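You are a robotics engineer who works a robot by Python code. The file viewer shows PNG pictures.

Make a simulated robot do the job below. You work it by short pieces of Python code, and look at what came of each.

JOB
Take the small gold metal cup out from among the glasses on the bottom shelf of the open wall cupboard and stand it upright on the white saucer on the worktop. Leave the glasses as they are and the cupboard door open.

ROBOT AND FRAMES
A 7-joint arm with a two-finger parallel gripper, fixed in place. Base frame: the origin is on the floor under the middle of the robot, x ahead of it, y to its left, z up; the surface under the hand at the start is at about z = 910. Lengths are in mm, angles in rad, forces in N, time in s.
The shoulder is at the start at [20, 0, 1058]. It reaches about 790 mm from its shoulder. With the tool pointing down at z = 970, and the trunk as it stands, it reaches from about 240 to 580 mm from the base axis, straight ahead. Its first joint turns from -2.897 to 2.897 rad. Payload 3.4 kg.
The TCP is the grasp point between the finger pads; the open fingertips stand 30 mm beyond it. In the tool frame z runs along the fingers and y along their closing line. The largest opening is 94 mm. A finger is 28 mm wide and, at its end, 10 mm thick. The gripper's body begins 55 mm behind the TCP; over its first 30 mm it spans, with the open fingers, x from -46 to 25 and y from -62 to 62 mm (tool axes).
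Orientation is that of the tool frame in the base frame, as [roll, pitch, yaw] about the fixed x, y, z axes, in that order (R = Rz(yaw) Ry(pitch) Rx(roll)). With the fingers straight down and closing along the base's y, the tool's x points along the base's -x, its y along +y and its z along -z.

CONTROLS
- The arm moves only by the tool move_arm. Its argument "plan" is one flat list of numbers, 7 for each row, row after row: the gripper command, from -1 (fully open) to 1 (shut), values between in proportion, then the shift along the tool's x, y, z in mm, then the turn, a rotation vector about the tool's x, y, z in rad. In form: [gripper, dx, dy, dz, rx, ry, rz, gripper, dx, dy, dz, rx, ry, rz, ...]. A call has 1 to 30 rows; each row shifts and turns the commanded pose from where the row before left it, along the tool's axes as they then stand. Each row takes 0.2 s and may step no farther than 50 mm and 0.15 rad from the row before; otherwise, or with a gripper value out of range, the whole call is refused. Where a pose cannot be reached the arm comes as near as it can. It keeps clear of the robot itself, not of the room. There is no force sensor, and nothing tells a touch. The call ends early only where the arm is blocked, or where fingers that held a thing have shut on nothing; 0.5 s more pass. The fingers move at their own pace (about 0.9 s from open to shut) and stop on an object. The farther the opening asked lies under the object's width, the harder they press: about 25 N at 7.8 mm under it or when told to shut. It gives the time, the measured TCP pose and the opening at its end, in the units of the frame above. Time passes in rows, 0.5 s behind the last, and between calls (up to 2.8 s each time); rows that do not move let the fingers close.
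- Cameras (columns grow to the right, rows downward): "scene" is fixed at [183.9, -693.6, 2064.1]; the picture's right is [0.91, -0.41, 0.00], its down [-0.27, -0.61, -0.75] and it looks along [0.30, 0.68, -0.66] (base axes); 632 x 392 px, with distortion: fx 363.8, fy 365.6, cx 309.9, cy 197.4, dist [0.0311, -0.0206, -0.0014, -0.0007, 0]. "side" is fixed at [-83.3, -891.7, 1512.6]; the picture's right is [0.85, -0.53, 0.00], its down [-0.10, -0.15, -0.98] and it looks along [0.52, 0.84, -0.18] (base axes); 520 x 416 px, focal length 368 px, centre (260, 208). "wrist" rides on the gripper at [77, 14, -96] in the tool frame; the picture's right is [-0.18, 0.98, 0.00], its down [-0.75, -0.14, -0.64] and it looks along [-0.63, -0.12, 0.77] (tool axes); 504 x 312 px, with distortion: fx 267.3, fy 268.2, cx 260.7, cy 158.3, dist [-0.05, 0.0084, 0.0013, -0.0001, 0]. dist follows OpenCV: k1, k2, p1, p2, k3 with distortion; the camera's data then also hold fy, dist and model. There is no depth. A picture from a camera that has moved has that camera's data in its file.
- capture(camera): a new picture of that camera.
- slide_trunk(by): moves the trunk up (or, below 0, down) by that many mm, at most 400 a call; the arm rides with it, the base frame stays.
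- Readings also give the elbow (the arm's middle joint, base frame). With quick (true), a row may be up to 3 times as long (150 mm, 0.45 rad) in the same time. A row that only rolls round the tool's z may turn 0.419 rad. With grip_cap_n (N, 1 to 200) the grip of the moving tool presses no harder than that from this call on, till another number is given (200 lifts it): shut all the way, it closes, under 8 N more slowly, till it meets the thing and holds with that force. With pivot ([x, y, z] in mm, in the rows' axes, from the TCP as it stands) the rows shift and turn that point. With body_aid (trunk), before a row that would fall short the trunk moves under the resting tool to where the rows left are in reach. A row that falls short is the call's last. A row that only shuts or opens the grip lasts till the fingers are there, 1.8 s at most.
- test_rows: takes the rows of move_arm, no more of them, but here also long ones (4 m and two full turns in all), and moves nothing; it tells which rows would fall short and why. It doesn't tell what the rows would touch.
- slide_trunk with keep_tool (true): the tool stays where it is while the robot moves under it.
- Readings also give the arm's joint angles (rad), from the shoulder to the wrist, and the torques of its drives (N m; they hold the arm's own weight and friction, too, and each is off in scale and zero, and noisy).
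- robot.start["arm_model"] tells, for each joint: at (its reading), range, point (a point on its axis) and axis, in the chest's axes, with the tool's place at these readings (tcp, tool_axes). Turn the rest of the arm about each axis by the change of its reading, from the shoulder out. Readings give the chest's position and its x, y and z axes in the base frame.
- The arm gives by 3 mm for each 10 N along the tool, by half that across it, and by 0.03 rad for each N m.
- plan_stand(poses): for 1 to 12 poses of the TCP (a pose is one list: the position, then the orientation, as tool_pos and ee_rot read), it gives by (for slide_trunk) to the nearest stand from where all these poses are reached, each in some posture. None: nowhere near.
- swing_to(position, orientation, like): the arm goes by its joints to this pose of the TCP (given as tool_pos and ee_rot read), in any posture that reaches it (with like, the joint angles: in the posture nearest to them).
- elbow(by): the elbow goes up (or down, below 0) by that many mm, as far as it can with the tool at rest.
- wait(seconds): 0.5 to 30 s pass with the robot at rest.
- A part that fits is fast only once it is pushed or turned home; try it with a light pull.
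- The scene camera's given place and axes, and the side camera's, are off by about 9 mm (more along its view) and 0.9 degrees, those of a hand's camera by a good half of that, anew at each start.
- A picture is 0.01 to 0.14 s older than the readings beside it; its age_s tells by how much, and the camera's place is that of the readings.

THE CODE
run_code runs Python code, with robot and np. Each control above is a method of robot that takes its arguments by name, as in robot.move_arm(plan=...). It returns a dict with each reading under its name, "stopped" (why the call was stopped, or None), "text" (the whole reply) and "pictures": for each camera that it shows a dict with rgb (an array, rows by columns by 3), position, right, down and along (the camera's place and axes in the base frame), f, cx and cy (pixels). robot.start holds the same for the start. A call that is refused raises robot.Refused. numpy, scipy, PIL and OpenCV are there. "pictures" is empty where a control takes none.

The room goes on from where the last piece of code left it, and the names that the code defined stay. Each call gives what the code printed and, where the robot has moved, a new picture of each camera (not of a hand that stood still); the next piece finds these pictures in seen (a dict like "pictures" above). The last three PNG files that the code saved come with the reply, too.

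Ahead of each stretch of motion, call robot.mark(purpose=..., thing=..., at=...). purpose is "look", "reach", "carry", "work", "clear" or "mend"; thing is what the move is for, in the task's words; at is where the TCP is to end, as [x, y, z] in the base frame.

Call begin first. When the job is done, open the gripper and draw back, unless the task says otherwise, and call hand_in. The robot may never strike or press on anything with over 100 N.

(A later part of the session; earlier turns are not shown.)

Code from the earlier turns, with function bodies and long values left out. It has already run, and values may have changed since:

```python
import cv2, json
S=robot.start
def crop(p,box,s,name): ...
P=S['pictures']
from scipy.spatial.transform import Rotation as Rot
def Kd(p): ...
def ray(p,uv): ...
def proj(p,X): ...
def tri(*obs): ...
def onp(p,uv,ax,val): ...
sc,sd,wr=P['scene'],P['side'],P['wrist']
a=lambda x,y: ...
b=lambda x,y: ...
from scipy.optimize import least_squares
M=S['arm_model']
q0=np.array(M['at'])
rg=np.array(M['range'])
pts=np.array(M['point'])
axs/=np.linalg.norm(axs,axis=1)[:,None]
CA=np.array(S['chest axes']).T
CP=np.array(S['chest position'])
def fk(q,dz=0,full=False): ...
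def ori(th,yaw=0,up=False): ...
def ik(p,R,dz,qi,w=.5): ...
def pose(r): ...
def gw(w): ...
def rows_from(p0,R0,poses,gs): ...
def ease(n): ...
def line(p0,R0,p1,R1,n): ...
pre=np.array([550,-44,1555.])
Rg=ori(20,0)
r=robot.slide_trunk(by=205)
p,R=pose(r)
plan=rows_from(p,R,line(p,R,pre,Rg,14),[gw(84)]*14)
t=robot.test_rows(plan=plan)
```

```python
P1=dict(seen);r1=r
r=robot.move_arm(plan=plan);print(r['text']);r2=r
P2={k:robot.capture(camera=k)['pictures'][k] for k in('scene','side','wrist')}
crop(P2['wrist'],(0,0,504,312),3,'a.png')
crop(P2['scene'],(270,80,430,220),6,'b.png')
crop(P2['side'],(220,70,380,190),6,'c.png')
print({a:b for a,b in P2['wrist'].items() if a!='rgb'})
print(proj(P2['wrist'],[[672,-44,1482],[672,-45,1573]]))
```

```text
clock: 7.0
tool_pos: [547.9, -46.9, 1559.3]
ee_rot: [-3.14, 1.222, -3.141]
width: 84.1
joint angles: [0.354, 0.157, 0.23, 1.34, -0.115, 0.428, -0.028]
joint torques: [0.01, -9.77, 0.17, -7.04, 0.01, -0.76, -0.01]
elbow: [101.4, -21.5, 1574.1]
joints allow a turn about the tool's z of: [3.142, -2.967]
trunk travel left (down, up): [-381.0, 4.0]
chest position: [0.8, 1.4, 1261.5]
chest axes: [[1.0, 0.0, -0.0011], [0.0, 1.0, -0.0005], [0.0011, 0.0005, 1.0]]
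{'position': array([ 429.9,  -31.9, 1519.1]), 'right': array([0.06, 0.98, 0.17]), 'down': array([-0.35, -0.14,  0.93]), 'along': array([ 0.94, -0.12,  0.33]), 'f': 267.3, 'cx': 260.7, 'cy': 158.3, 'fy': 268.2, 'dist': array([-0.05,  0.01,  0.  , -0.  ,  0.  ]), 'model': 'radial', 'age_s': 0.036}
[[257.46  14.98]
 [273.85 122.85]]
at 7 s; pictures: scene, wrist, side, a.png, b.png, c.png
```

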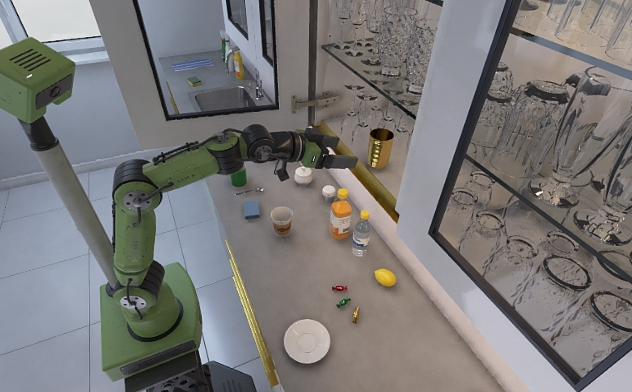

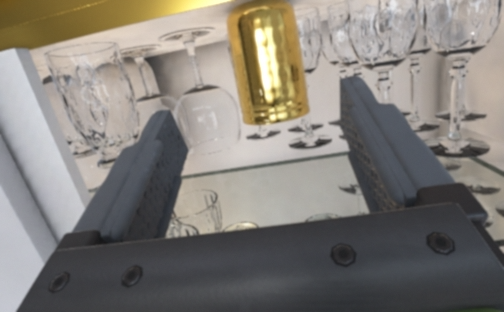

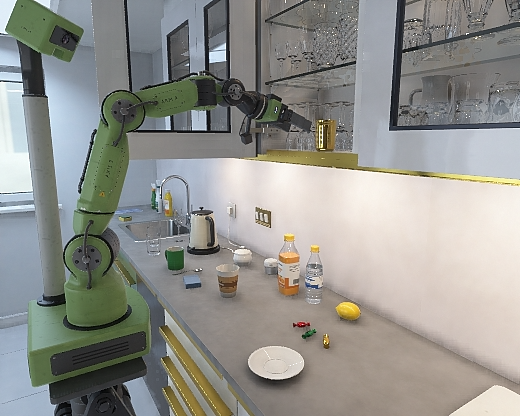

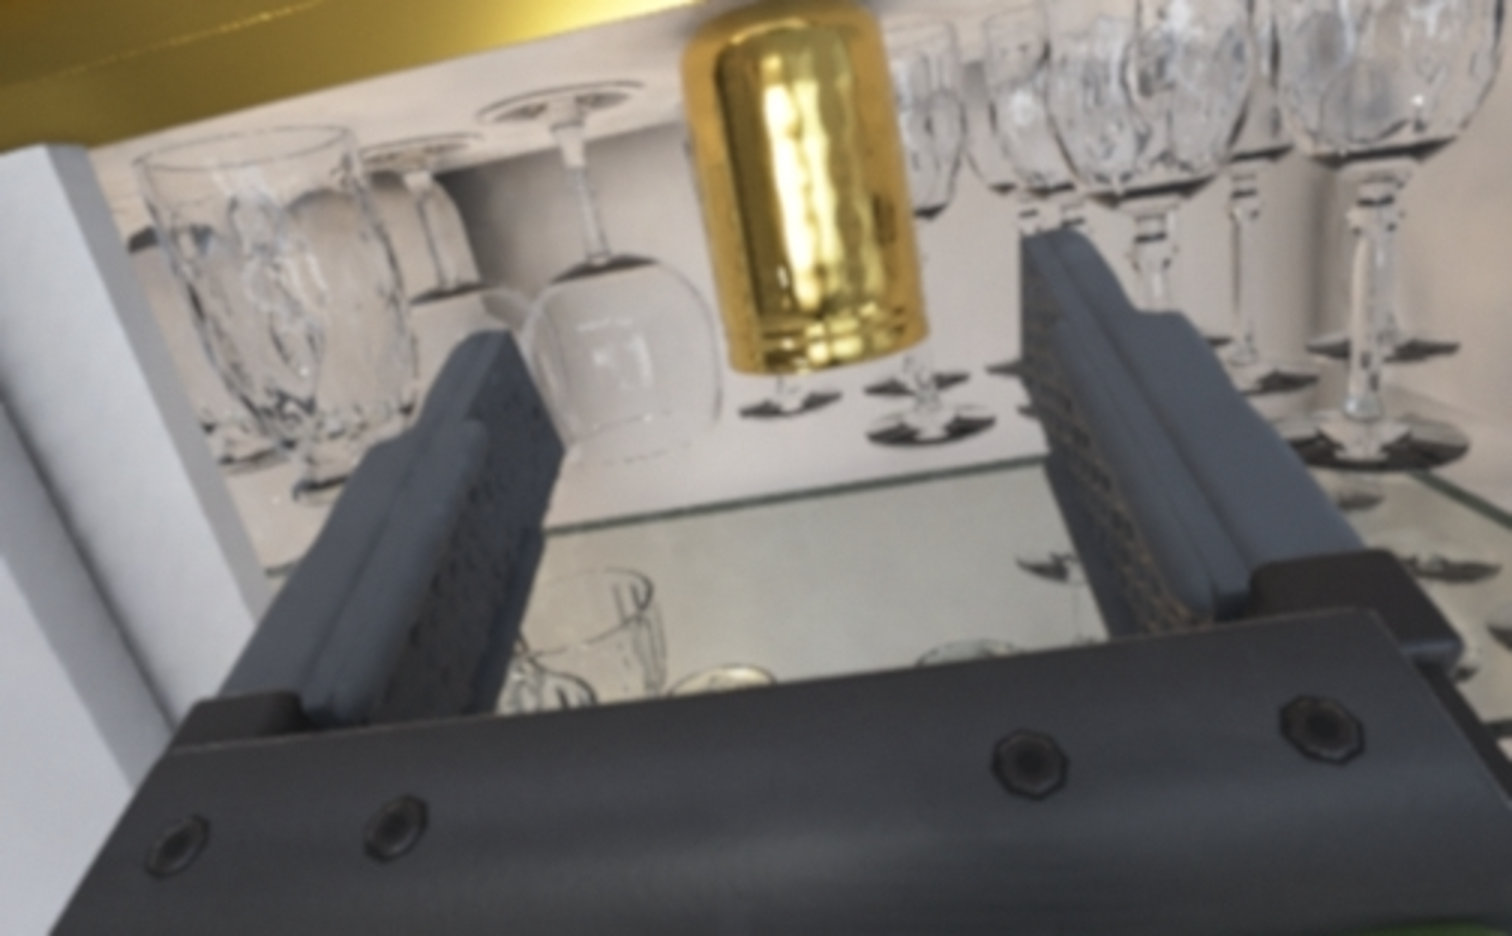

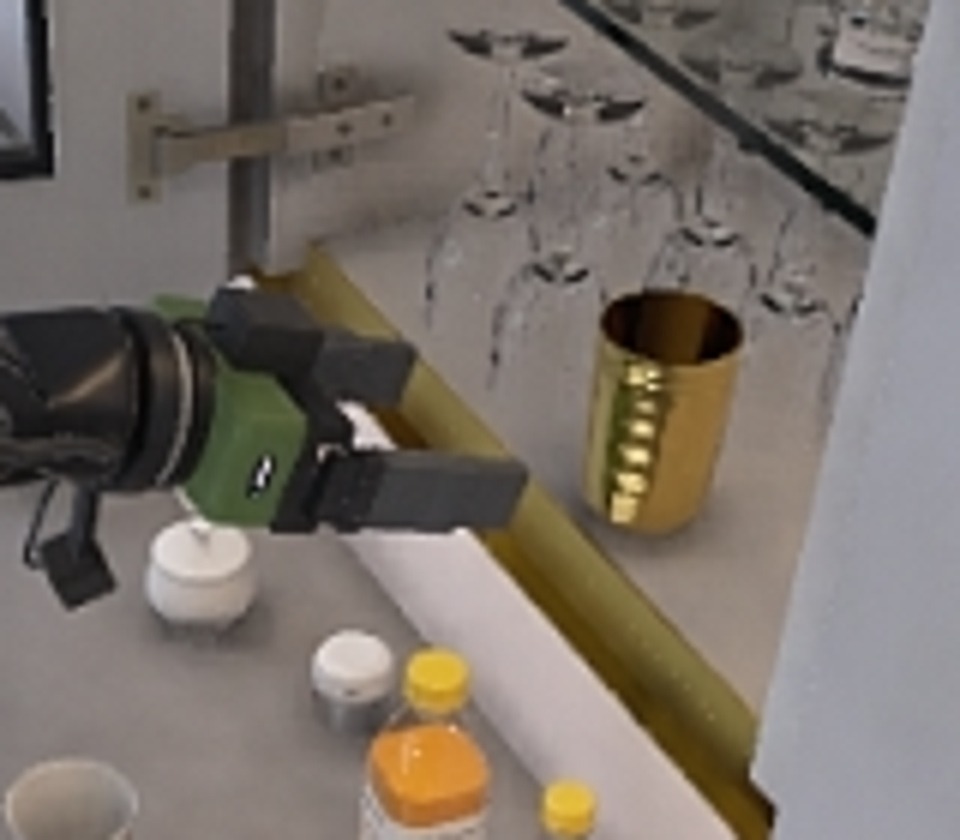

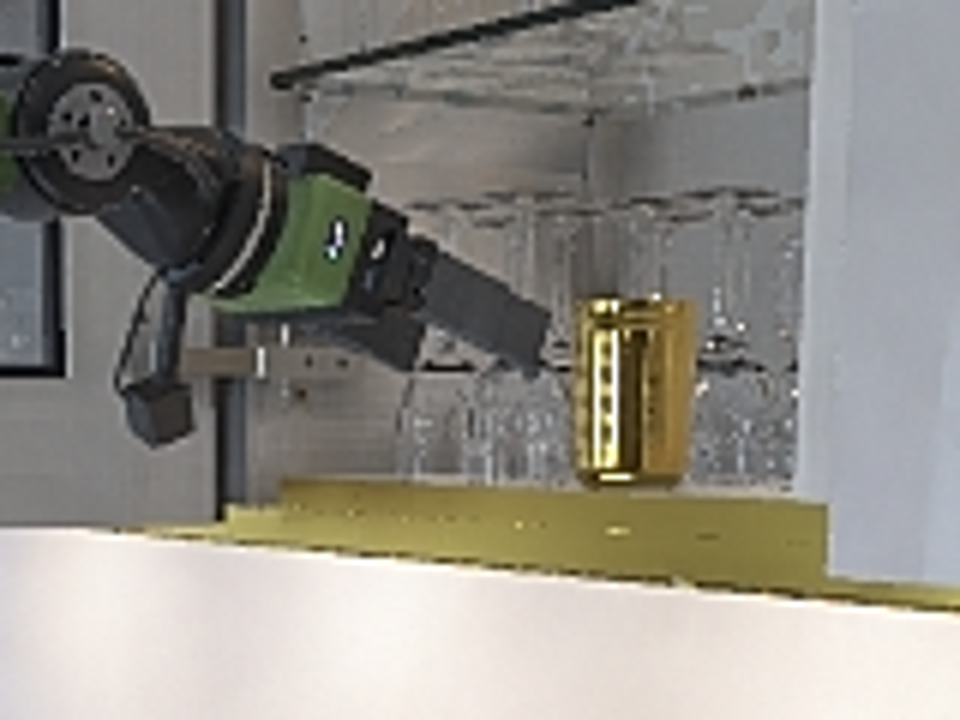

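```python
def c(o,s): return lambda x,y:(o[0]+x/s-.5,o[1]+y/s-.5)
w2=c((0,0),3);s2=c((270,80),6);d2=c((220,70),6);d0=c((170,130),9);s0=c((230,180),5);d00=c((180,130),4);w0=c((130,0),4)
T=[pose(S),pose(r1),pose(r2)];PP=[P,P1,P2]
known=[('scene',2,(-14,-52,30),s2(527,478)),('scene',2,(14,-52,30),s2(503,528)),('scene',2,(-14,-42,30),s2(522,462)),
('scene',2,(-14,42,30),s2(417,358)),('scene',2,(14,42,30),s2(395,405)),
('side',2,(-14,-52,30),d2(553,316)),('side',2,(14,-52,30),d2(533,378)),('side',2,(14,42,30),d2(413,374)),
('wrist',2,(14,-42,30),w2(510,331)),('wrist',2,(-14,-42,30),w2(565,450)),('wrist',2,(14,42,30),w2(1022,235)),('wrist',2,(-14,42,30),w2(1022,378)),
('wrist',0,(14,-47,30),w0(123,445)),('wrist',0,(-14,-47,30),w0(200,605)),('wrist',0,(14,47,30),w0(884,308)),('wrist',0,(-14,47,30),w0(880,498)),
('side',0,(-14,47,30),d0(510,985)),('scene',0,(14,-57,30),s0(197,503)),('scene',0,(-14,-57,30),s0(245,489))]
feat={'well':[('scene',0,s0(385,814)),('side',0,d00(384,945)),('wrist',0,w0(314,258))],
'red':[('scene',0,s0(548,541)),('side',0,d00(486,778)),('wrist',0,w0(685,575)),('wrist',1,(292,97.5))],
'green':[('scene',0,s0(567,612)),('side',0,d00(516,816)),('wrist',0,w0(570,570)),('wrist',1,(269.5,96.5))],
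'gold':[('scene',0,s0(631,675)),('side',0,d00(585,845)),('wrist',0,w0(462,611)),('wrist',1,(248,105.5))],
'lemon':[('scene',0,s0(779,488)),('side',0,d00(674,724)),('wrist',0,w0(652,825)),('wrist',1,(286,153.5))],
'cuptop':[('scene',2,s2(672,328)),('side',2,d2(637,300)),('wrist',2,w2(831,347))],
'g1foot':[('scene',2,s2(507,40)),('side',0,b(327,265)),('wrist',2,w2(1365,436))][:2],
'g2foot':[('scene',2,s2(583,98)),('side',0,b(410,258)),('wrist',2,w2(1365,436))],
'g2neck':[('scene',2,s2(560,266)),('side',0,b(402,425)),('wrist',2,w2(1381,152))],
'door':[('scene',0,a(640,1040)),('side',0,b(708,635))],
'hinge':[('scene',0,a(265,240)),('side',0,b(222,423))],
'cap':[('scene',0,s0(674,172)),('side',0,d00(540,473)),('wrist',1,(360,185))]}
def cam(name,p,x,Rt=None):
    i=['scene','side','wrist'].index(name);d=x[6*i:6*i+6];A=np.stack([p['right'],p['down'],p['along']],1)
    B=A@Rot.from_rotvec(d[3:]).as_matrix();q=dict(p);q.update(position=p['position']+A@d[:3],right=B[:,0],down=B[:,1],along=B[:,2]);return q
names=list(feat)
X0=[tri(*[(PP[k][n],uv) for n,k,uv in feat[f]]) for f in names]
for f,v in zip(names,X0):print(f,v)
sig=np.r_[[6,6,9,.01,.01,.01]*2,[3,3,4,.006,.006,.006]]
def res(x):
    o=[x[:18]/sig]
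    for n,k,t,uv in known:o.append((proj(cam(n,PP[k][n],x),T[k][0]+T[k][1]@t)[0]-uv)/(2.5 if n=='wrist' else .8))
    for j,f in enumerate(names):
        for n,k,uv in feat[f]:o.append((proj(cam(n,PP[k][n],x),x[18+3*j:21+3*j])[0]-uv)/(1 if n=='wrist' else .6))
    return np.concatenate(o)
ba=least_squares(res,np.r_[np.zeros(18),np.concatenate([v[0] for v in X0])],loss='soft_l1',x_scale='jac');xb=ba.x
print(xb[:18].reshape(3,6)*[1,1,1,57,57,57]);print(ba.fun[18:])
for j,f in enumerate(names):print(f,xb[18+3*j:21+3*j])
```

```text
well (array([ 413.3, -164. ,  926.2]), [4.8, 3.6, 2.2])
red (array([604.9, -26.1, 930.2]), [4.9, 4.6, 1.4, 0.9])
green (array([590.6, -83.5, 929.4]), [5.4, 3.3, 2.0, 1.7])
gold (array([ 606.9, -144.2,  929.4]), [4.4, 2.8, 2.5, 1.2])
lemon (array([775.3, -64.2, 947.8]), [4.1, 3.9, 2.5, 0.8])
cuptop (array([ 674.6,  -41.5, 1569.8]), [0.6, 3.0, 2.9])
g1foot (array([ 675.5,  115.1, 1630.7]), [0.8, 0.8])
g2foot (array([ 702.6,  104.3, 1622.2]), [19.7, 20.7, 27.6])
g2neck (array([ 703.8,  107.4, 1533.6]), [19.0, 19.0, 25.4])
door (array([ 593.6, -254.9, 1452.4]), [1.8, 1.8])
hinge (array([ 669.5,  211.4, 1548.4]), [1.7, 1.7])
cap (array([ 762.4,  102.4, 1126.4]), [2.5, 5.1, 2.8])
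[[ 2.22 -0.5  -1.26  0.06  0.28 -0.72]
 [18.82 -1.91 -9.63 -0.19 -0.8  -0.1 ]
 [ 1.85 -1.03 11.13 -0.37  0.06 -0.11]]
[  1.06  -0.23   0.33   1.73  -0.48   0.27   1.2   -0.29   0.8    1.85   0.02  -0.64   0.44  -1.28   0.42   0.27  -0.06  -1.02   0.39   0.24  -0.3    0.13
  -0.31   0.83  -0.4   -1.     0.24   0.34   1.25  -0.6    0.93   0.79   0.41  -0.35   0.02  -0.17   0.21  -0.92   0.28  -0.62  -0.26   0.31  -0.32   0.02
   0.2    0.4   -0.2   -0.09  -0.07   0.29   0.38  -0.23   0.39   0.29   0.13  -0.41  -0.15  -0.14   0.49  -0.6   -0.08   0.12   0.09  -0.03  -0.38   0.19
   0.77  -0.21  -0.41   0.37   0.12   0.17  -0.21   0.64   0.83   0.06   0.33   0.66   0.04   0.96   0.38   0.7   -0.54  -0.13   0.73   0.1   -2.07 -32.11
  -9.69  -0.47  -4.59  -2.36  -0.25 -29.1   -7.7    0.77  -0.84  -0.23  -0.8   -0.2    0.98   0.07   0.17   0.04  -0.2   -0.04  -0.26   1.49  -0.1    0.11
   0.58   1.95]
well [ 424.94 -163.3   915.9 ]
red [616.48 -24.32 921.61]
green [602.58 -81.97 920.41]
gold [ 619.68 -142.92  920.42]
lemon [788.73 -61.62 940.26]
cuptop [ 681.    -40.66 1571.34]
g1foot [ 682.31  120.11 1631.25]
g2foot [ 731.62  143.45 1640.37]
g2neck [ 740.06  152.1  1544.09]
door [ 604.36 -254.18 1451.9 ]
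hinge [ 676.21  218.59 1547.55]
cap [ 772.36  104.99 1122.22]
at 7 s; pictures: none, as the robot has not moved
```

```python
feat['g1foot']=[('scene',2,s2(507,40)),('side',0,b(327,265)),('wrist',2,w2(1365,436))]
feat['g2foot']=[('scene',2,s2(583,98)),('side',0,b(410,258))]
feat['g2neck']=[('scene',2,s2(560,266)),('side',0,b(402,425)),('wrist',2,w2(1148,192))]
feat['g1neck']=[('scene',2,s2(490,203)),('side',0,b(328,425)),('wrist',2,w2(1381,152))]
feat['door'].append(('wrist',2,w2(45,145))) if False else None
names=list(feat)
X0=[tri(*[(PP[k][n],uv) for n,k,uv in feat[f]]) for f in names]
def res(x):
    o=[x[:18]/sig,x[-3:]/[2,3,1.5]]
    for n,k,t,uv in known:
        t=np.array(t,float)+[np.sign(t[0])*x[-3],np.sign(t[1])*x[-1],x[-2]]
        o.append((proj(cam(n,PP[k][n],x),T[k][0]+T[k][1]@t)[0]-uv)/(2.5 if n=='wrist' else .8))
    for j,f in enumerate(names):
        for n,k,uv in feat[f]:o.append((proj(cam(n,PP[k][n],x),x[18+3*j:21+3*j])[0]-uv)/(1 if n=='wrist' else .6))
    return np.concatenate(o)
ba=least_squares(res,np.r_[np.zeros(18),np.concatenate([v[0] for v in X0]),0,0,0],loss='soft_l1',x_scale='jac');xb=ba.x
print(xb[:18].reshape(3,6)*[1,1,1,57,57,57],xb[-3:]);print(ba.fun[18:])
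sg=np.sqrt(np.diag(np.linalg.inv(ba.jac.T@ba.jac)))
for j,f in enumerate(names):print(f,xb[18+3*j:21+3*j],sg[18+3*j:21+3*j])
C={n:cam(n,P2[n],xb) for n in P2}
ct=xb[18+3*names.index('cuptop'):][:3]
for uv in [(731,365),(930,328),(683,65),(885,30),(700,200),(905,170)]:print('cup edge',onp(C['wrist'],w2(*uv),0,ct[0]))
print('cup bottom',tri((C['scene'],s2(645,500)),(C['side'],d2(631,487))))
print('g2 edge',onp(C['wrist'],w2(1045,90),0,683))
zs=tri((C['scene'],a(192,365)),(C['side'],b(162,540)))[0];print('shelf',zs)
for x in (660,680,700):print('right glass',onp(C['wrist'],w2(355,135),0,x),onp(C['wrist'],w2(135,165),0,x),onp(C['wrist'],w2(415,340),0,x))
print('balloon',onp(C['wrist'],w2(562,103),2,zs[2]),onp(C['wrist'],w2(245,150),2,zs[2]))
print('behind',tri((C['scene'],s2(788,298)),(C['side'],b(600,425))),tri((C['scene'],s2(826,135)),(C['wrist'],w2(930,425))))
```

```text
[[-2.63 -1.25  3.8   0.01  0.62 -0.34]
 [ 6.99 -4.36 -7.1  -0.31 -0.17  0.05]
 [ 1.74  0.39  8.09 -0.24  0.1   0.49]] [-0.78 -0.91  0.47]
[-0.39 -0.3   0.32  0.54 -0.4   0.13  0.97 -1.05  0.09  0.01 -0.75 -0.09  0.83 -0.09 -0.63  0.56 -1.92 -0.13 -0.38  0.26 -0.13  0.28 -0.13 -0.82  0.48 -0.61
 -0.22  0.02 -0.08  0.18 -0.02  0.58 -0.26  0.55 -0.32  0.18 -0.36  0.39  0.51 -0.07 -0.13 -0.11 -0.44 -0.14  0.33 -0.23  0.26  0.28  0.02 -0.2  -0.05  0.02
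 -0.06 -0.06 -0.02  0.42  0.06  0.14 -0.37  0.01 -0.4   0.06 -0.38 -0.07  0.01  0.1  -0.04 -0.22 -0.04  0.33 -0.02 -0.1   0.    0.05  0.05 -0.25  0.07  0.33
  0.02  0.03 -0.74 -0.26  0.62 -0.28  0.01 -0.92 -0.91  0.23  1.38 -0.32  0.04  0.42  0.11 -0.56 -0.08  0.38  0.66 -0.02 -0.25  0.25  0.11 -0.94 -0.23  1.21
  0.08  0.12  0.03 -0.14 -0.03 -0.06  0.68 -0.32  0.18  0.31  1.19  0.21  0.08 -0.15  0.51  0.06  0.22]
well [ 423.9  -161.48  916.09] [2.26 2.15 4.84]
red [618.08 -22.99 920.13] [3.61 2.7  5.37]
green [603.27 -80.91 919.29] [3.4  2.48 5.26]
gold [ 619.52 -142.29  919.6 ] [3.35 2.46 5.12]
lemon [790.02 -62.23 939.01] [4.84 3.07 5.54]
cuptop [ 681.5   -40.58 1571.37] [2.9  1.11 1.19]
g1foot [ 686.4   123.07 1628.22] [3.76 2.91 1.7 ]
g2foot [ 687.44   53.91 1629.4 ] [4.27 4.37 2.06]
g2neck [ 689.83   58.99 1543.06] [3.44 1.96 1.32]
door [ 602.25 -254.53 1451.9 ] [3.38 3.03 2.61]
hinge [ 678.32  215.4  1546.51] [4.71 5.98 2.65]
cap [ 776.06  105.85 1120.33] [5.05 4.24 4.9 ]
g1neck [ 689.7   125.56 1542.77] [3.73 2.97 1.46]
cup edge [ 681.5  -71.9 1571.7]
cup edge [ 681.5   -9.9 1570.7]
cup edge [ 681.5  -68.  1486.1]
cup edge [ 681.5  -11.8 1488. ]
cup edge [ 681.5  -71.  1522.2]
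cup edge [ 681.5  -11.3 1524.7]
cup bottom (array([ 682.8,  -39.9, 1480.2]), [0.3, 0.3])
g2 edge [ 683.    29.6 1510.5]
shelf [ 644.1  226.6 1477.6]
right glass [ 660.  -156.2 1488. ] [ 660.  -223.2 1481.9] [ 660.  -158.  1544.3]
right glass [ 680.  -167.4 1484.9] [ 680.  -240.5 1478.3] [ 680.  -169.4 1546.2]
right glass [ 700.  -178.6 1481.8] [ 700.  -257.7 1474.6] [ 700.  -180.8 1548.2]
balloon [ 763.8 -129.1 1477.6] [ 704.7 -220.6 1477.6]
behind (array([ 772.7,   -4.4, 1542.3]), [1.0, 1.0]) (array([ 768.2,   -8.8, 1627.3]), [2.1, 2.1])
at 7 s; pictures: none, as the robot has not moved
```

```python
G=np.array([681.5,-40.5,1543.])-5*Rg[:,2]
p,R=pose(r)
plan=rows_from(p,R,line(p,R,G,Rg,10),[gw(84)]*10)
t=robot.test_rows(plan=plan);print(t['text'])
if 'every row' in t['text']:
    robot.mark(purpose='reach',thing='small gold metal cup',at=G.tolist())
    r=robot.move_arm(plan=plan);print(G,r['text']);r3=r
    P3={k:robot.capture(camera=k)['pictures'][k] for k in('scene','side','wrist')}
    crop(P3['wrist'],(0,0,504,312),3,'a.png')
    crop(P3['scene'],(310,90,430,200),8,'b.png')
    crop(P3['side'],(260,80,370,180),8,'c.png')
```

```text
every row is in reach
[ 676.8   -40.5  1544.71] clock: 9.6
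tool_pos: [676.7, -36.8, 1543.4]
ee_rot: [-3.14, 1.221, -3.141]
width: 84.1
joint angles: [0.099, 0.763, 0.14, 0.354, 0.052, 0.803, -0.127]
joint torques: [0.17, -18.08, 0.3, -5.94, -0.26, -0.85, 0.01]
elbow: [264.9, -19.1, 1470.1]
joints allow a turn about the tool's z of: [3.316, -3.142]
trunk travel left (down, up): [-381.0, 4.0]
chest position: [2.4, 1.6, 1261.0]
chest axes: [[1.0, 0.0, -0.0018], [0.0, 1.0, -0.0006], [0.0018, 0.0006, 1.0]]
at 10 s; pictures: scene, wrist, side, a.png, b.png, c.png
```

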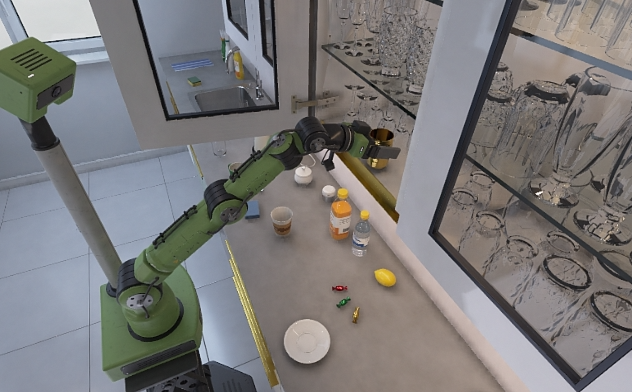

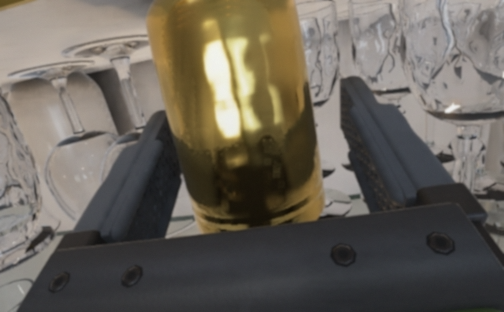

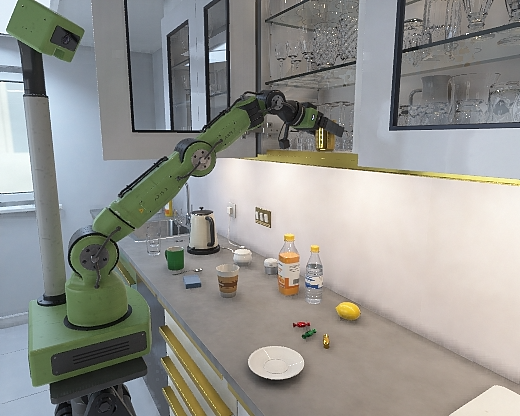

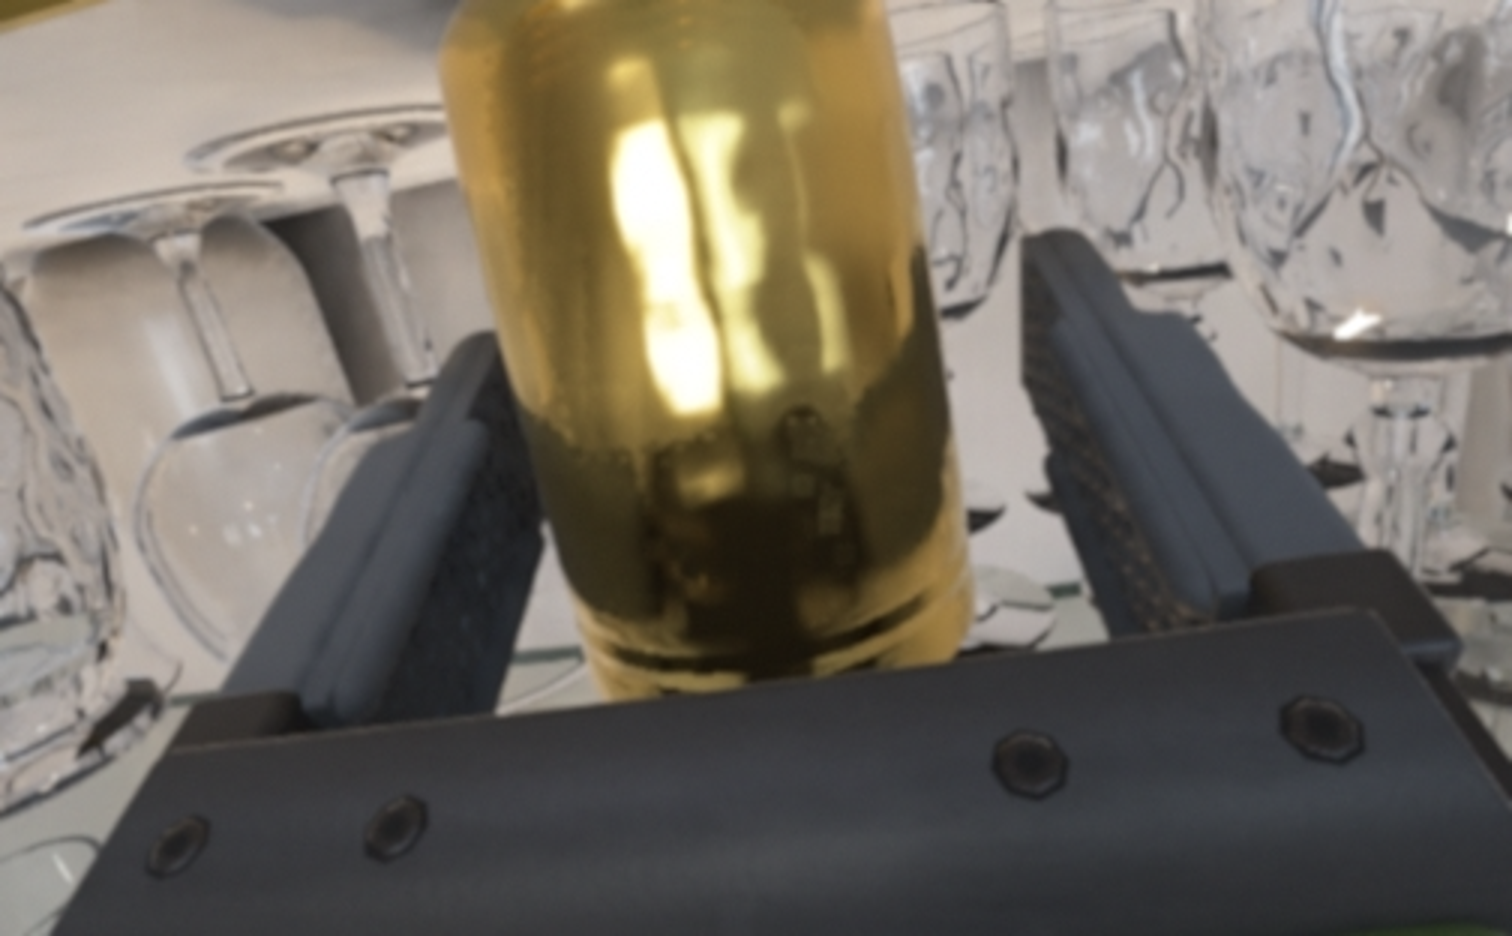

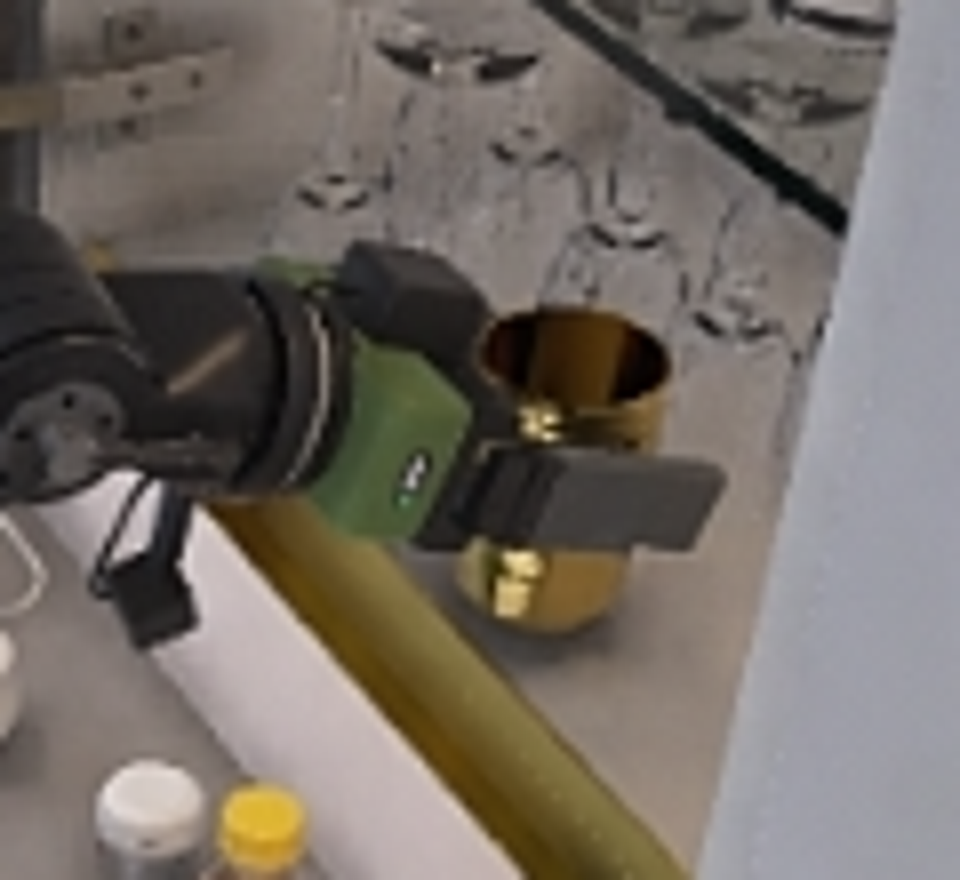

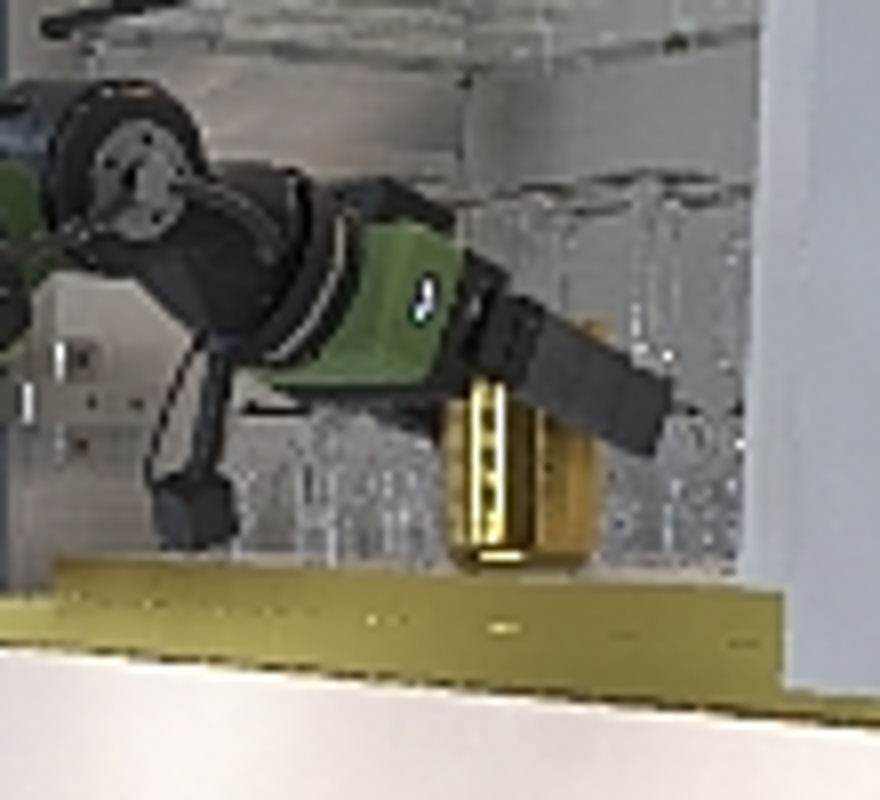

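```python
C3={n:cam(n,P3[n],xb) for n in P3}
p,R=pose(r)
for L,Rr in [((450,130),(897,70)),((515,395),(940,330)),((585,655),(973,610))]:
    o,v1=ray(C3['wrist'],w2(*L));_,v2=ray(C3['wrist'],w2(*Rr))
    a1,a2=np.arctan2(v1[1],v1[0]),np.arctan2(v2[1],v2[0]);am=(a1+a2)/2
    d=(681.5-o[0])/np.cos(am)
    print('y',o[1]+d*np.sin(am),'dia',2*d*np.sin((a2-a1)/2),'z',onp(C3['wrist'],w2(*L),0,675)[2])
print(tri((C['wrist'],w2(1148,192)),(C3['wrist'],w2(1395,340))))
print((proj(C3['scene'],[p+R@[-13,-52,29],p+R@[13,-52,29]])+.5-[310,90])*8,(proj(C3['side'],[p+R@[-13,-52,29],p+R@[13,-52,29]])+.5-[260,80])*8)
s3=c((310,90),8);d3=c((260,80),8)
print('cam low',tri((C3['scene'],s3(145,648)),(C3['side'],d3(195,549))),onp(C3['side'],d3(195,549),1,-25))
```

```text
y -40.085590514877254 dia 57.41096060413247 z 1494.0
y -40.14952164559344 dia 60.22377705007887 z 1529.2
y -40.76169711306883 dia 61.627737133164395 z 1572.2
(array([ 685.7,   56.5, 1543.6]), [1.3, 1.3])
[[720.96 482.34]
 [683.98 553.08]] [[670.16 391.09]
 [649.63 458.92]]
cam low (array([ 539.3,  -27.9, 1489.7]), [0.3, 0.3]) [ 541.   -25.  1489.7]
at 10 s; pictures: none, as the robot has not moved
```

```python
robot.mark(purpose='reach',thing='small gold metal cup',at=[676.7,-40.2,1543.4])
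r=robot.move_arm(plan=[gw(76),0,-3.3,0,0,0,0, 1,0,0,0,0,0,0],grip_cap_n=25);print(r['text']);r4=r
P4={k:robot.capture(camera=k)['pictures'][k] for k in('scene','side','wrist')}
crop(P4['wrist'],(0,0,504,312),3,'a.png')
crop(P4['scene'],(310,90,430,200),8,'b.png')
crop(P4['side'],(260,80,370,180),8,'c.png')
```

```text
clock: 11.2
tool_pos: [676.8, -40.1, 1543.3]
ee_rot: [-3.14, 1.221, -3.139]
width: 64.5
joint angles: [0.106, 0.787, 0.133, 0.298, 0.031, 0.836, -0.117]
joint torques: [0.21, -17.31, 0.24, -5.86, -0.12, -0.85, 0.07]
elbow: [269.5, -20.4, 1464.8]
joints allow a turn about the tool's z of: [3.316, -3.142]
trunk travel left (down, up): [-381.0, 4.0]
chest position: [2.6, 1.6, 1260.8]
chest axes: [[1.0, 0.0, -0.002], [0.0, 1.0, -0.0006], [0.002, 0.0006, 1.0]]
at 11 s; pictures: scene, wrist, side, a.png, b.png, c.png
```

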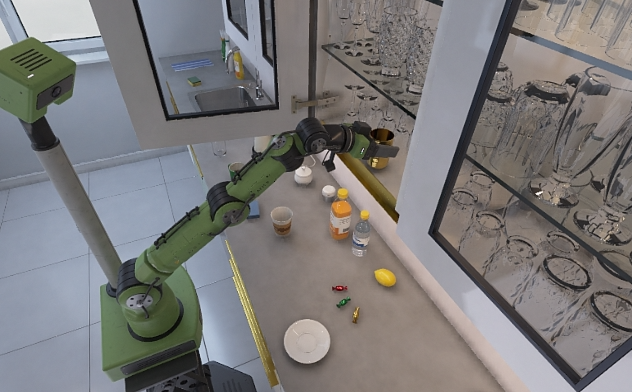

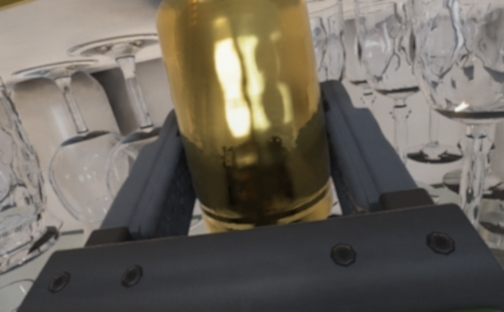

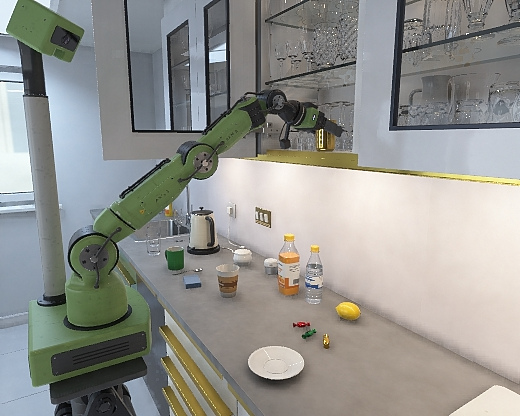

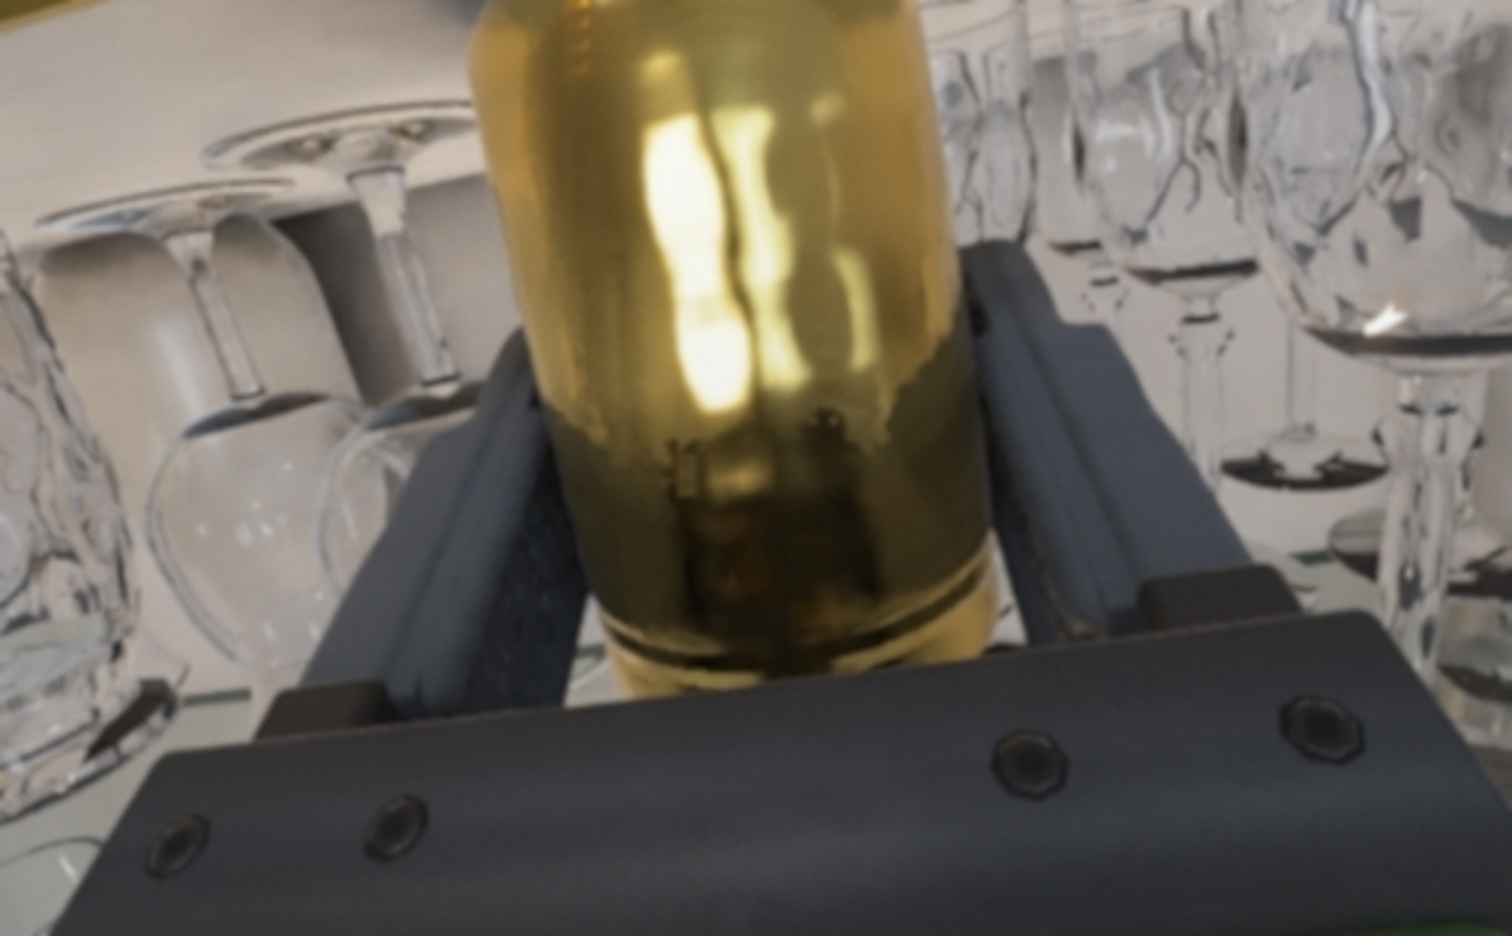

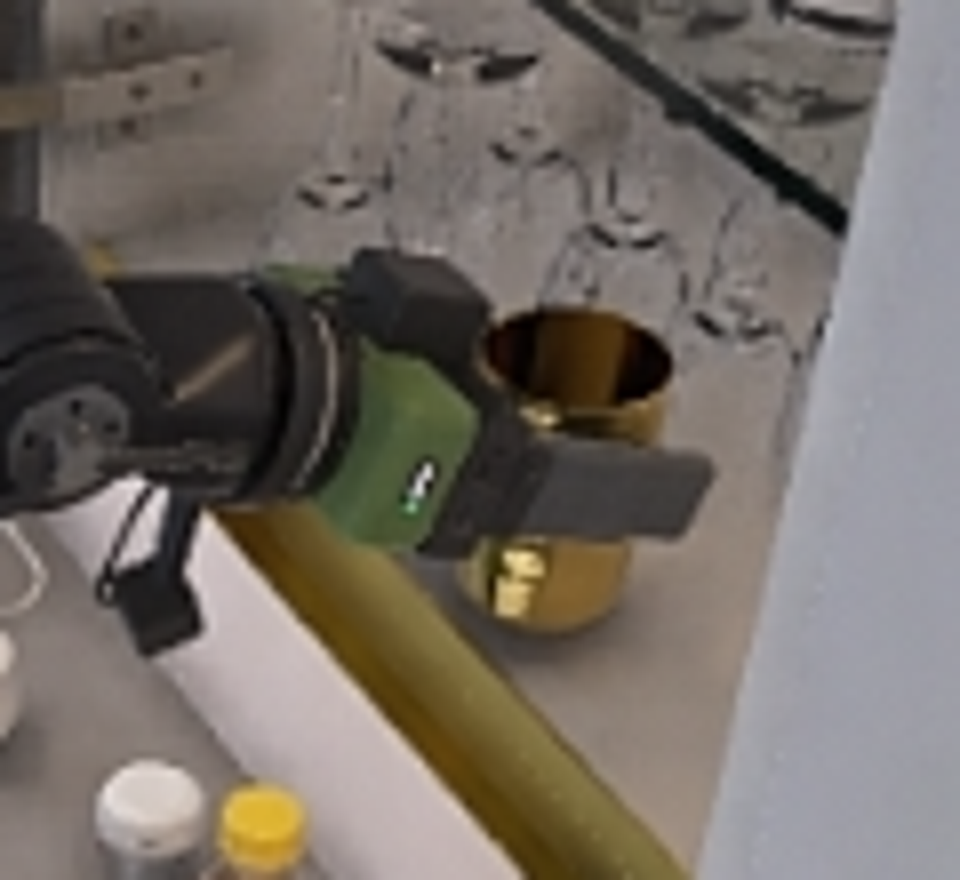

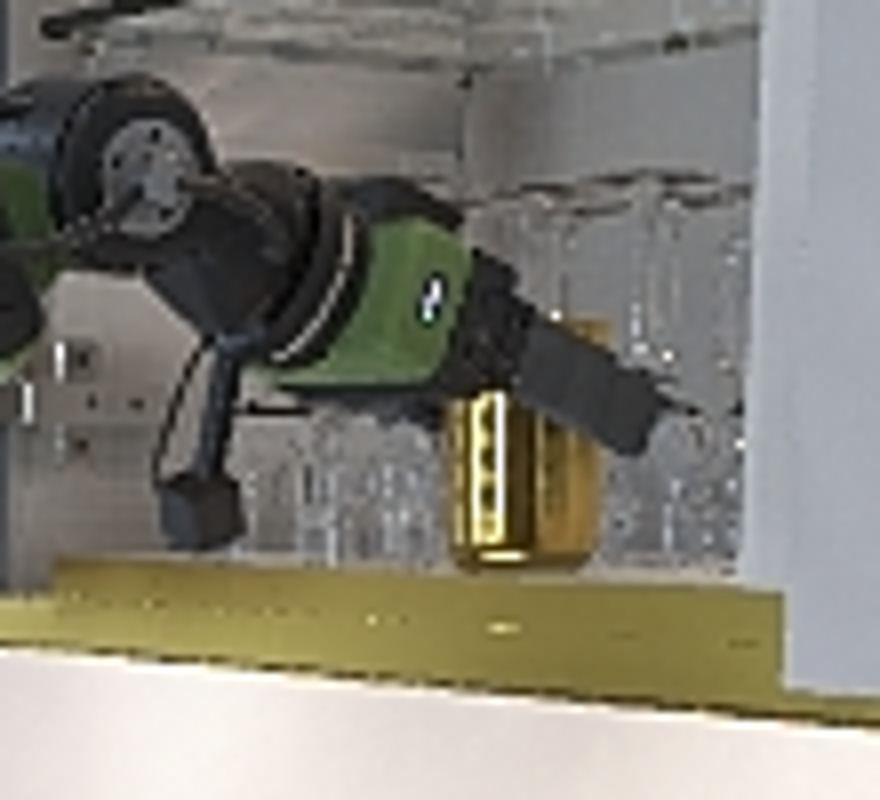

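```python
from scipy.interpolate import PchipInterpolator
print(robot.capture(camera='wrist')['text'])
p,R=pose(r)
Rz=lambda d:Rot.from_euler('z',d,degrees=True).as_matrix()
above=np.array([419.3,-159.8,1012])
W=np.array([p,[668,-40,1555],[620,-41,1564],[545,-47,1555],[500,-68,1480],[490,-108,1300],[455,-145,1130],[424,-158,1045],above])
u=np.r_[0,np.cumsum(np.linalg.norm(np.diff(W,axis=0),axis=1))];sp=PchipInterpolator(u,W)
ss=ease(30)*u[-1]
def sm(t): t=np.clip(t,0,1);return t*t*(3-2*t)
poses=[(sp(s),Rz(-20*sm((s-u[3])/(u[-1]-u[3])))@R) for s in ss]
plan=rows_from(p,R,poses,[1]*30)
print(robot.test_rows(plan=plan)['text'])
q=np.array(r['joint angles'])
for pp,RR in poses:
    q,e=ik(pp,RR,204,q);print(pp.round(),q,round(e,1))
```

```text
taken
every row is in reach
[ 676.  -40. 1546.] [ 0.1   0.81  0.11  0.24 -0.    0.87 -0.08] 1.1
[ 672.  -40. 1552.] [ 0.1   0.8   0.11  0.24 -0.    0.88 -0.08] 1.7
[ 664.  -40. 1557.] [ 0.09  0.84  0.1   0.12  0.    0.97 -0.08] 0.0
[ 650.  -40. 1561.] [ 0.03  0.84  0.31  0.03  0.44  0.98 -0.53] 0.0
[ 631.  -41. 1564.] [ 0.    0.79  0.52  0.03  0.79  0.88 -0.9 ] 0.0
[ 609.  -41. 1564.] [ 0.02  0.72  0.91  0.03  1.09  0.61 -1.26] 0.0
[ 582.  -43. 1562.] [ 0.17  0.66  1.78  0.03  1.29 -0.05 -1.66] 6.8
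[ 556.  -45. 1558.] [ 0.2   0.62  1.82  0.03  1.36 -0.06 -1.67] 20.8
[ 535.  -49. 1549.] [ 0.23  0.59  1.87  0.03  1.42 -0.08 -1.68] 34.4
[ 515.  -57. 1524.] [ 0.28  0.6   1.91  0.03  1.47 -0.09 -1.7 ] 57.2
[ 502.  -65. 1490.] [ 0.27  0.62  1.72  0.03  1.47  0.09 -1.68] 84.0
[ 498.  -73. 1459.] [ 0.3   0.67  1.81  0.03  1.47  0.01 -1.71] 104.2
[ 496.  -81. 1426.] [ 0.34  0.72  1.93  0.03  1.47 -0.09 -1.74] 123.7
[ 494.  -88. 1391.] [ 0.35  0.77  1.92  0.03  1.47 -0.09 -1.74] 143.0
[ 493.  -96. 1355.] [ 0.35  0.82  1.9   0.03  1.47 -0.09 -1.74] 161.7
[ 491. -104. 1320.] [ 0.36  0.87  1.88  0.03  1.47 -0.09 -1.73] 179.6
[ 488. -111. 1285.] [ 0.36  0.93  1.85  0.03  1.45 -0.09 -1.72] 196.6
[ 484. -119. 1252.] [ 0.36  0.99  1.81  0.03  1.42 -0.08 -1.71] 213.0
[ 477. -127. 1219.] [ 0.37  1.06  1.79  0.03  1.38 -0.07 -1.7 ] 228.5
[ 470. -133. 1188.] [ 0.39  1.13  1.77  0.03  1.34 -0.06 -1.7 ] 242.6
[ 463. -140. 1158.] [ 0.41  1.21  1.77  0.03  1.29 -0.05 -1.71] 255.1
[ 455. -145. 1131.] [ 0.45  1.28  1.81  0.03  1.24 -0.05 -1.77] 265.8
[ 446. -149. 1106.] [ 0.69  1.46  2.25  0.03  1.18 -0.04 -2.25] 275.1
[ 437. -153. 1084.] [ 0.94  1.83  2.57  0.03  1.16  0.27 -2.92] 277.5
[ 429. -156. 1064.] [ 0.96  1.94  2.57  0.03  1.13  0.38 -3.  ] 275.2
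[ 424. -158. 1046.] [ 0.96  1.99  2.57  0.03  1.07  0.41 -3.  ] 271.9
[ 422. -159. 1032.] [ 0.95  2.06  2.52  0.03  1.    0.52 -3.  ] 268.0
[ 420. -159. 1021.] [ 0.95  2.06  2.51  0.03  1.    0.51 -3.  ] 264.7
[ 420. -160. 1014.] [ 0.96  2.06  2.5   0.03  1.    0.51 -3.  ] 262.6
[ 419. -160. 1012.] [ 0.96  2.06  2.5   0.03  1.    0.5  -3.  ] 261.9
at 11 s; pictures: scene, wrist, side
```

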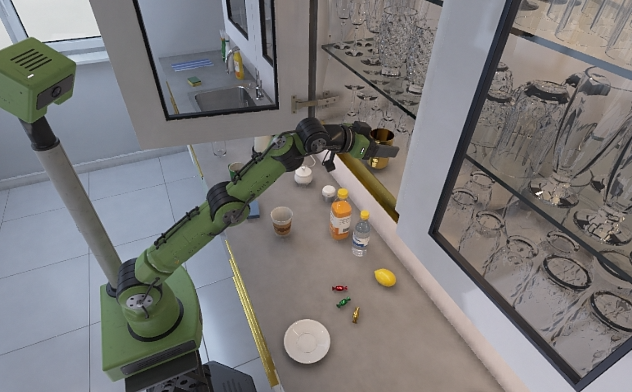

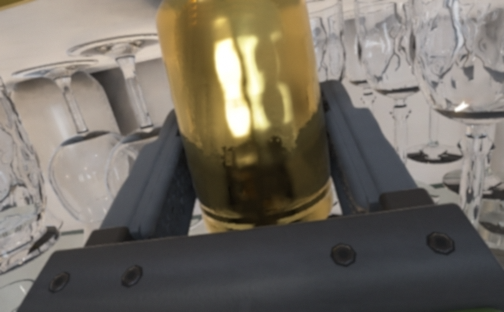

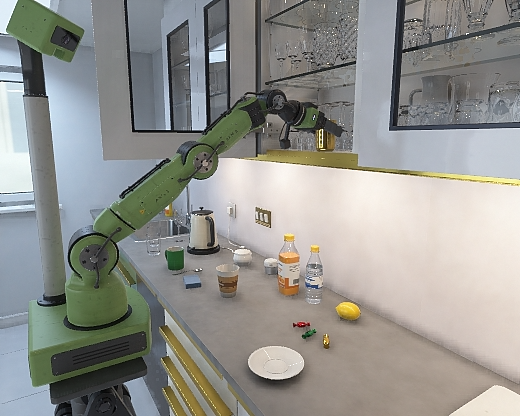

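```python
W=np.array([p,[668,-40,1550],[654,-40,1557],[620,-41,1563],[545,-47,1555],[500,-68,1480],[490,-108,1300],[455,-145,1130],[424,-158,1045],above])
u=np.r_[0,np.cumsum(np.linalg.norm(np.diff(W,axis=0),axis=1))];sp=PchipInterpolator(u,W)
ss=ease(30)*u[-1]
poses=[(sp(s),Rz(-20*sm((s-u[4])/(u[-1]-u[4])))@R) for s in ss]
plan=rows_from(p,R,poses,[1]*30)
t=robot.test_rows(plan=plan);print(t['text'])
rg[3,0]=.27
q=np.array(r['joint angles']);es=[]
for pp,RR in poses:
    q,e=ik(pp,RR,204,q);es.append(e);print(pp.round(),q,round(e,1))
if 'every row' in t['text'] and max(es)<2:
    robot.mark(purpose='carry',thing='small gold metal cup to the white saucer',at=[419.3,-159.8,980])
    r=robot.move_arm(plan=plan);print(r['text']);r5=r
    P5={k:robot.capture(camera=k)['pictures'][k] for k in('scene','side','wrist')}
    crop(P5['wrist'],(0,0,504,312),3,'a.png')
    crop(P5['scene'],(230,280,350,380),8,'b.png')
    crop(P5['side'],(200,295,320,395),8,'c.png')
```

```text
every row is in reach
[ 675.  -40. 1545.] [ 0.1   0.8   0.11  0.27  0.    0.85 -0.08] 0.4
[ 670.  -40. 1549.] [ 0.11  0.74  0.11  0.38 -0.    0.8  -0.08] 0.0
[ 660.  -40. 1555.] [ 0.12  0.67  0.12  0.51 -0.    0.75 -0.08] 0.0
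[ 646.  -40. 1559.] [ 0.14  0.58  0.13  0.67 -0.01  0.68 -0.07] 0.0
[ 628.  -41. 1563.] [ 0.17  0.48  0.14  0.82 -0.03  0.62 -0.06] 0.0
[ 607.  -42. 1563.] [ 0.2   0.38  0.15  0.99 -0.05  0.55 -0.05] 0.0
[ 580.  -43. 1561.] [ 0.24  0.28  0.15  1.16 -0.08  0.49 -0.03] 0.0
[ 554.  -46. 1557.] [ 0.27  0.18  0.14  1.31 -0.13  0.43 -0.02] 0.0
[ 533.  -50. 1548.] [ 0.3   0.11  0.13  1.44 -0.17  0.37 -0.01] 0.0
[ 514.  -57. 1522.] [ 0.33  0.05  0.1   1.62 -0.21  0.26 -0.03] 0.0
[ 502.  -66. 1489.] [ 0.35  0.01  0.08  1.78 -0.24  0.13 -0.06] 0.0
[ 498.  -73. 1458.] [ 0.36  0.02  0.07  1.9  -0.23  0.01 -0.09] 0.0
[ 496.  -81. 1425.] [ 0.36  0.05  0.07  2.   -0.22 -0.12 -0.11] 0.0
[ 494.  -89. 1390.] [ 0.36  0.09  0.07  2.1  -0.2  -0.25 -0.13] 0.0
[ 493.  -96. 1354.] [ 0.36  0.15  0.06  2.18 -0.19 -0.4  -0.15] 0.0
[ 491. -104. 1319.] [ 0.36  0.22  0.06  2.25 -0.16 -0.54 -0.15] 0.0
[ 488. -112. 1284.] [ 0.35  0.31  0.06  2.31 -0.14 -0.68 -0.15] 0.0
[ 483. -119. 1251.] [ 0.35  0.4   0.05  2.35 -0.13 -0.82 -0.15] 0.0
[ 477. -127. 1218.] [ 0.36  0.5   0.04  2.39 -0.13 -0.96 -0.16] 0.0
[ 470. -134. 1187.] [ 0.38  0.6   0.04  2.42 -0.14 -1.09 -0.18] 0.0
[ 462. -140. 1158.] [ 0.43  0.71  0.09  2.43 -0.16 -1.21 -0.23] 0.0
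[ 455. -145. 1130.] [ 0.57  0.83  0.25  2.43 -0.08 -1.31 -0.28] 0.0
[ 446. -149. 1106.] [ 0.63  0.94  0.38  2.43  0.15 -1.41 -0.16] 0.0
[ 437. -153. 1083.] [ 0.64  1.03  0.38  2.43  0.27 -1.49 -0.07] 0.0
[ 429. -156. 1063.] [ 0.63  1.11  0.37  2.42  0.34 -1.55 -0.01] 0.0
[ 424. -158. 1046.] [ 0.62  1.17  0.35  2.4   0.37 -1.6   0.03] 0.0
[ 422. -159. 1032.] [ 0.61  1.22  0.33  2.37  0.4  -1.63  0.06] 0.0
[ 420. -159. 1021.] [ 0.6   1.26  0.32  2.35  0.42 -1.65  0.08] 0.0
[ 420. -160. 1014.] [ 0.59  1.28  0.31  2.34  0.43 -1.66  0.09] 0.0
[ 419. -160. 1012.] [ 0.59  1.29  0.31  2.33  0.43 -1.66  0.1 ] 0.0
clock: 18.3
tool_pos: [419.1, -158.6, 1011.5]
ee_rot: [-3.137, 1.223, 2.799]
width: 64.5
joint angles: [0.81, 1.395, 0.611, 2.335, 0.74, -1.67, 0.059]
joint torques: [0.13, -14.47, 2.35, 0.54, -0.05, -0.98, 0.02]
elbow: [256.9, -222.7, 1293.0]
joints allow a turn about the tool's z of: [2.967, -2.967]
trunk travel left (down, up): [-381.0, 4.0]
chest position: [1.7, -0.3, 1262.3]
chest axes: [[1.0, 0.0, -0.0015], [0.0, 1.0, 0.0001], [0.0015, -0.0001, 1.0]]
at 18 s; pictures: scene, wrist, side, a.png, b.png, c.png
```

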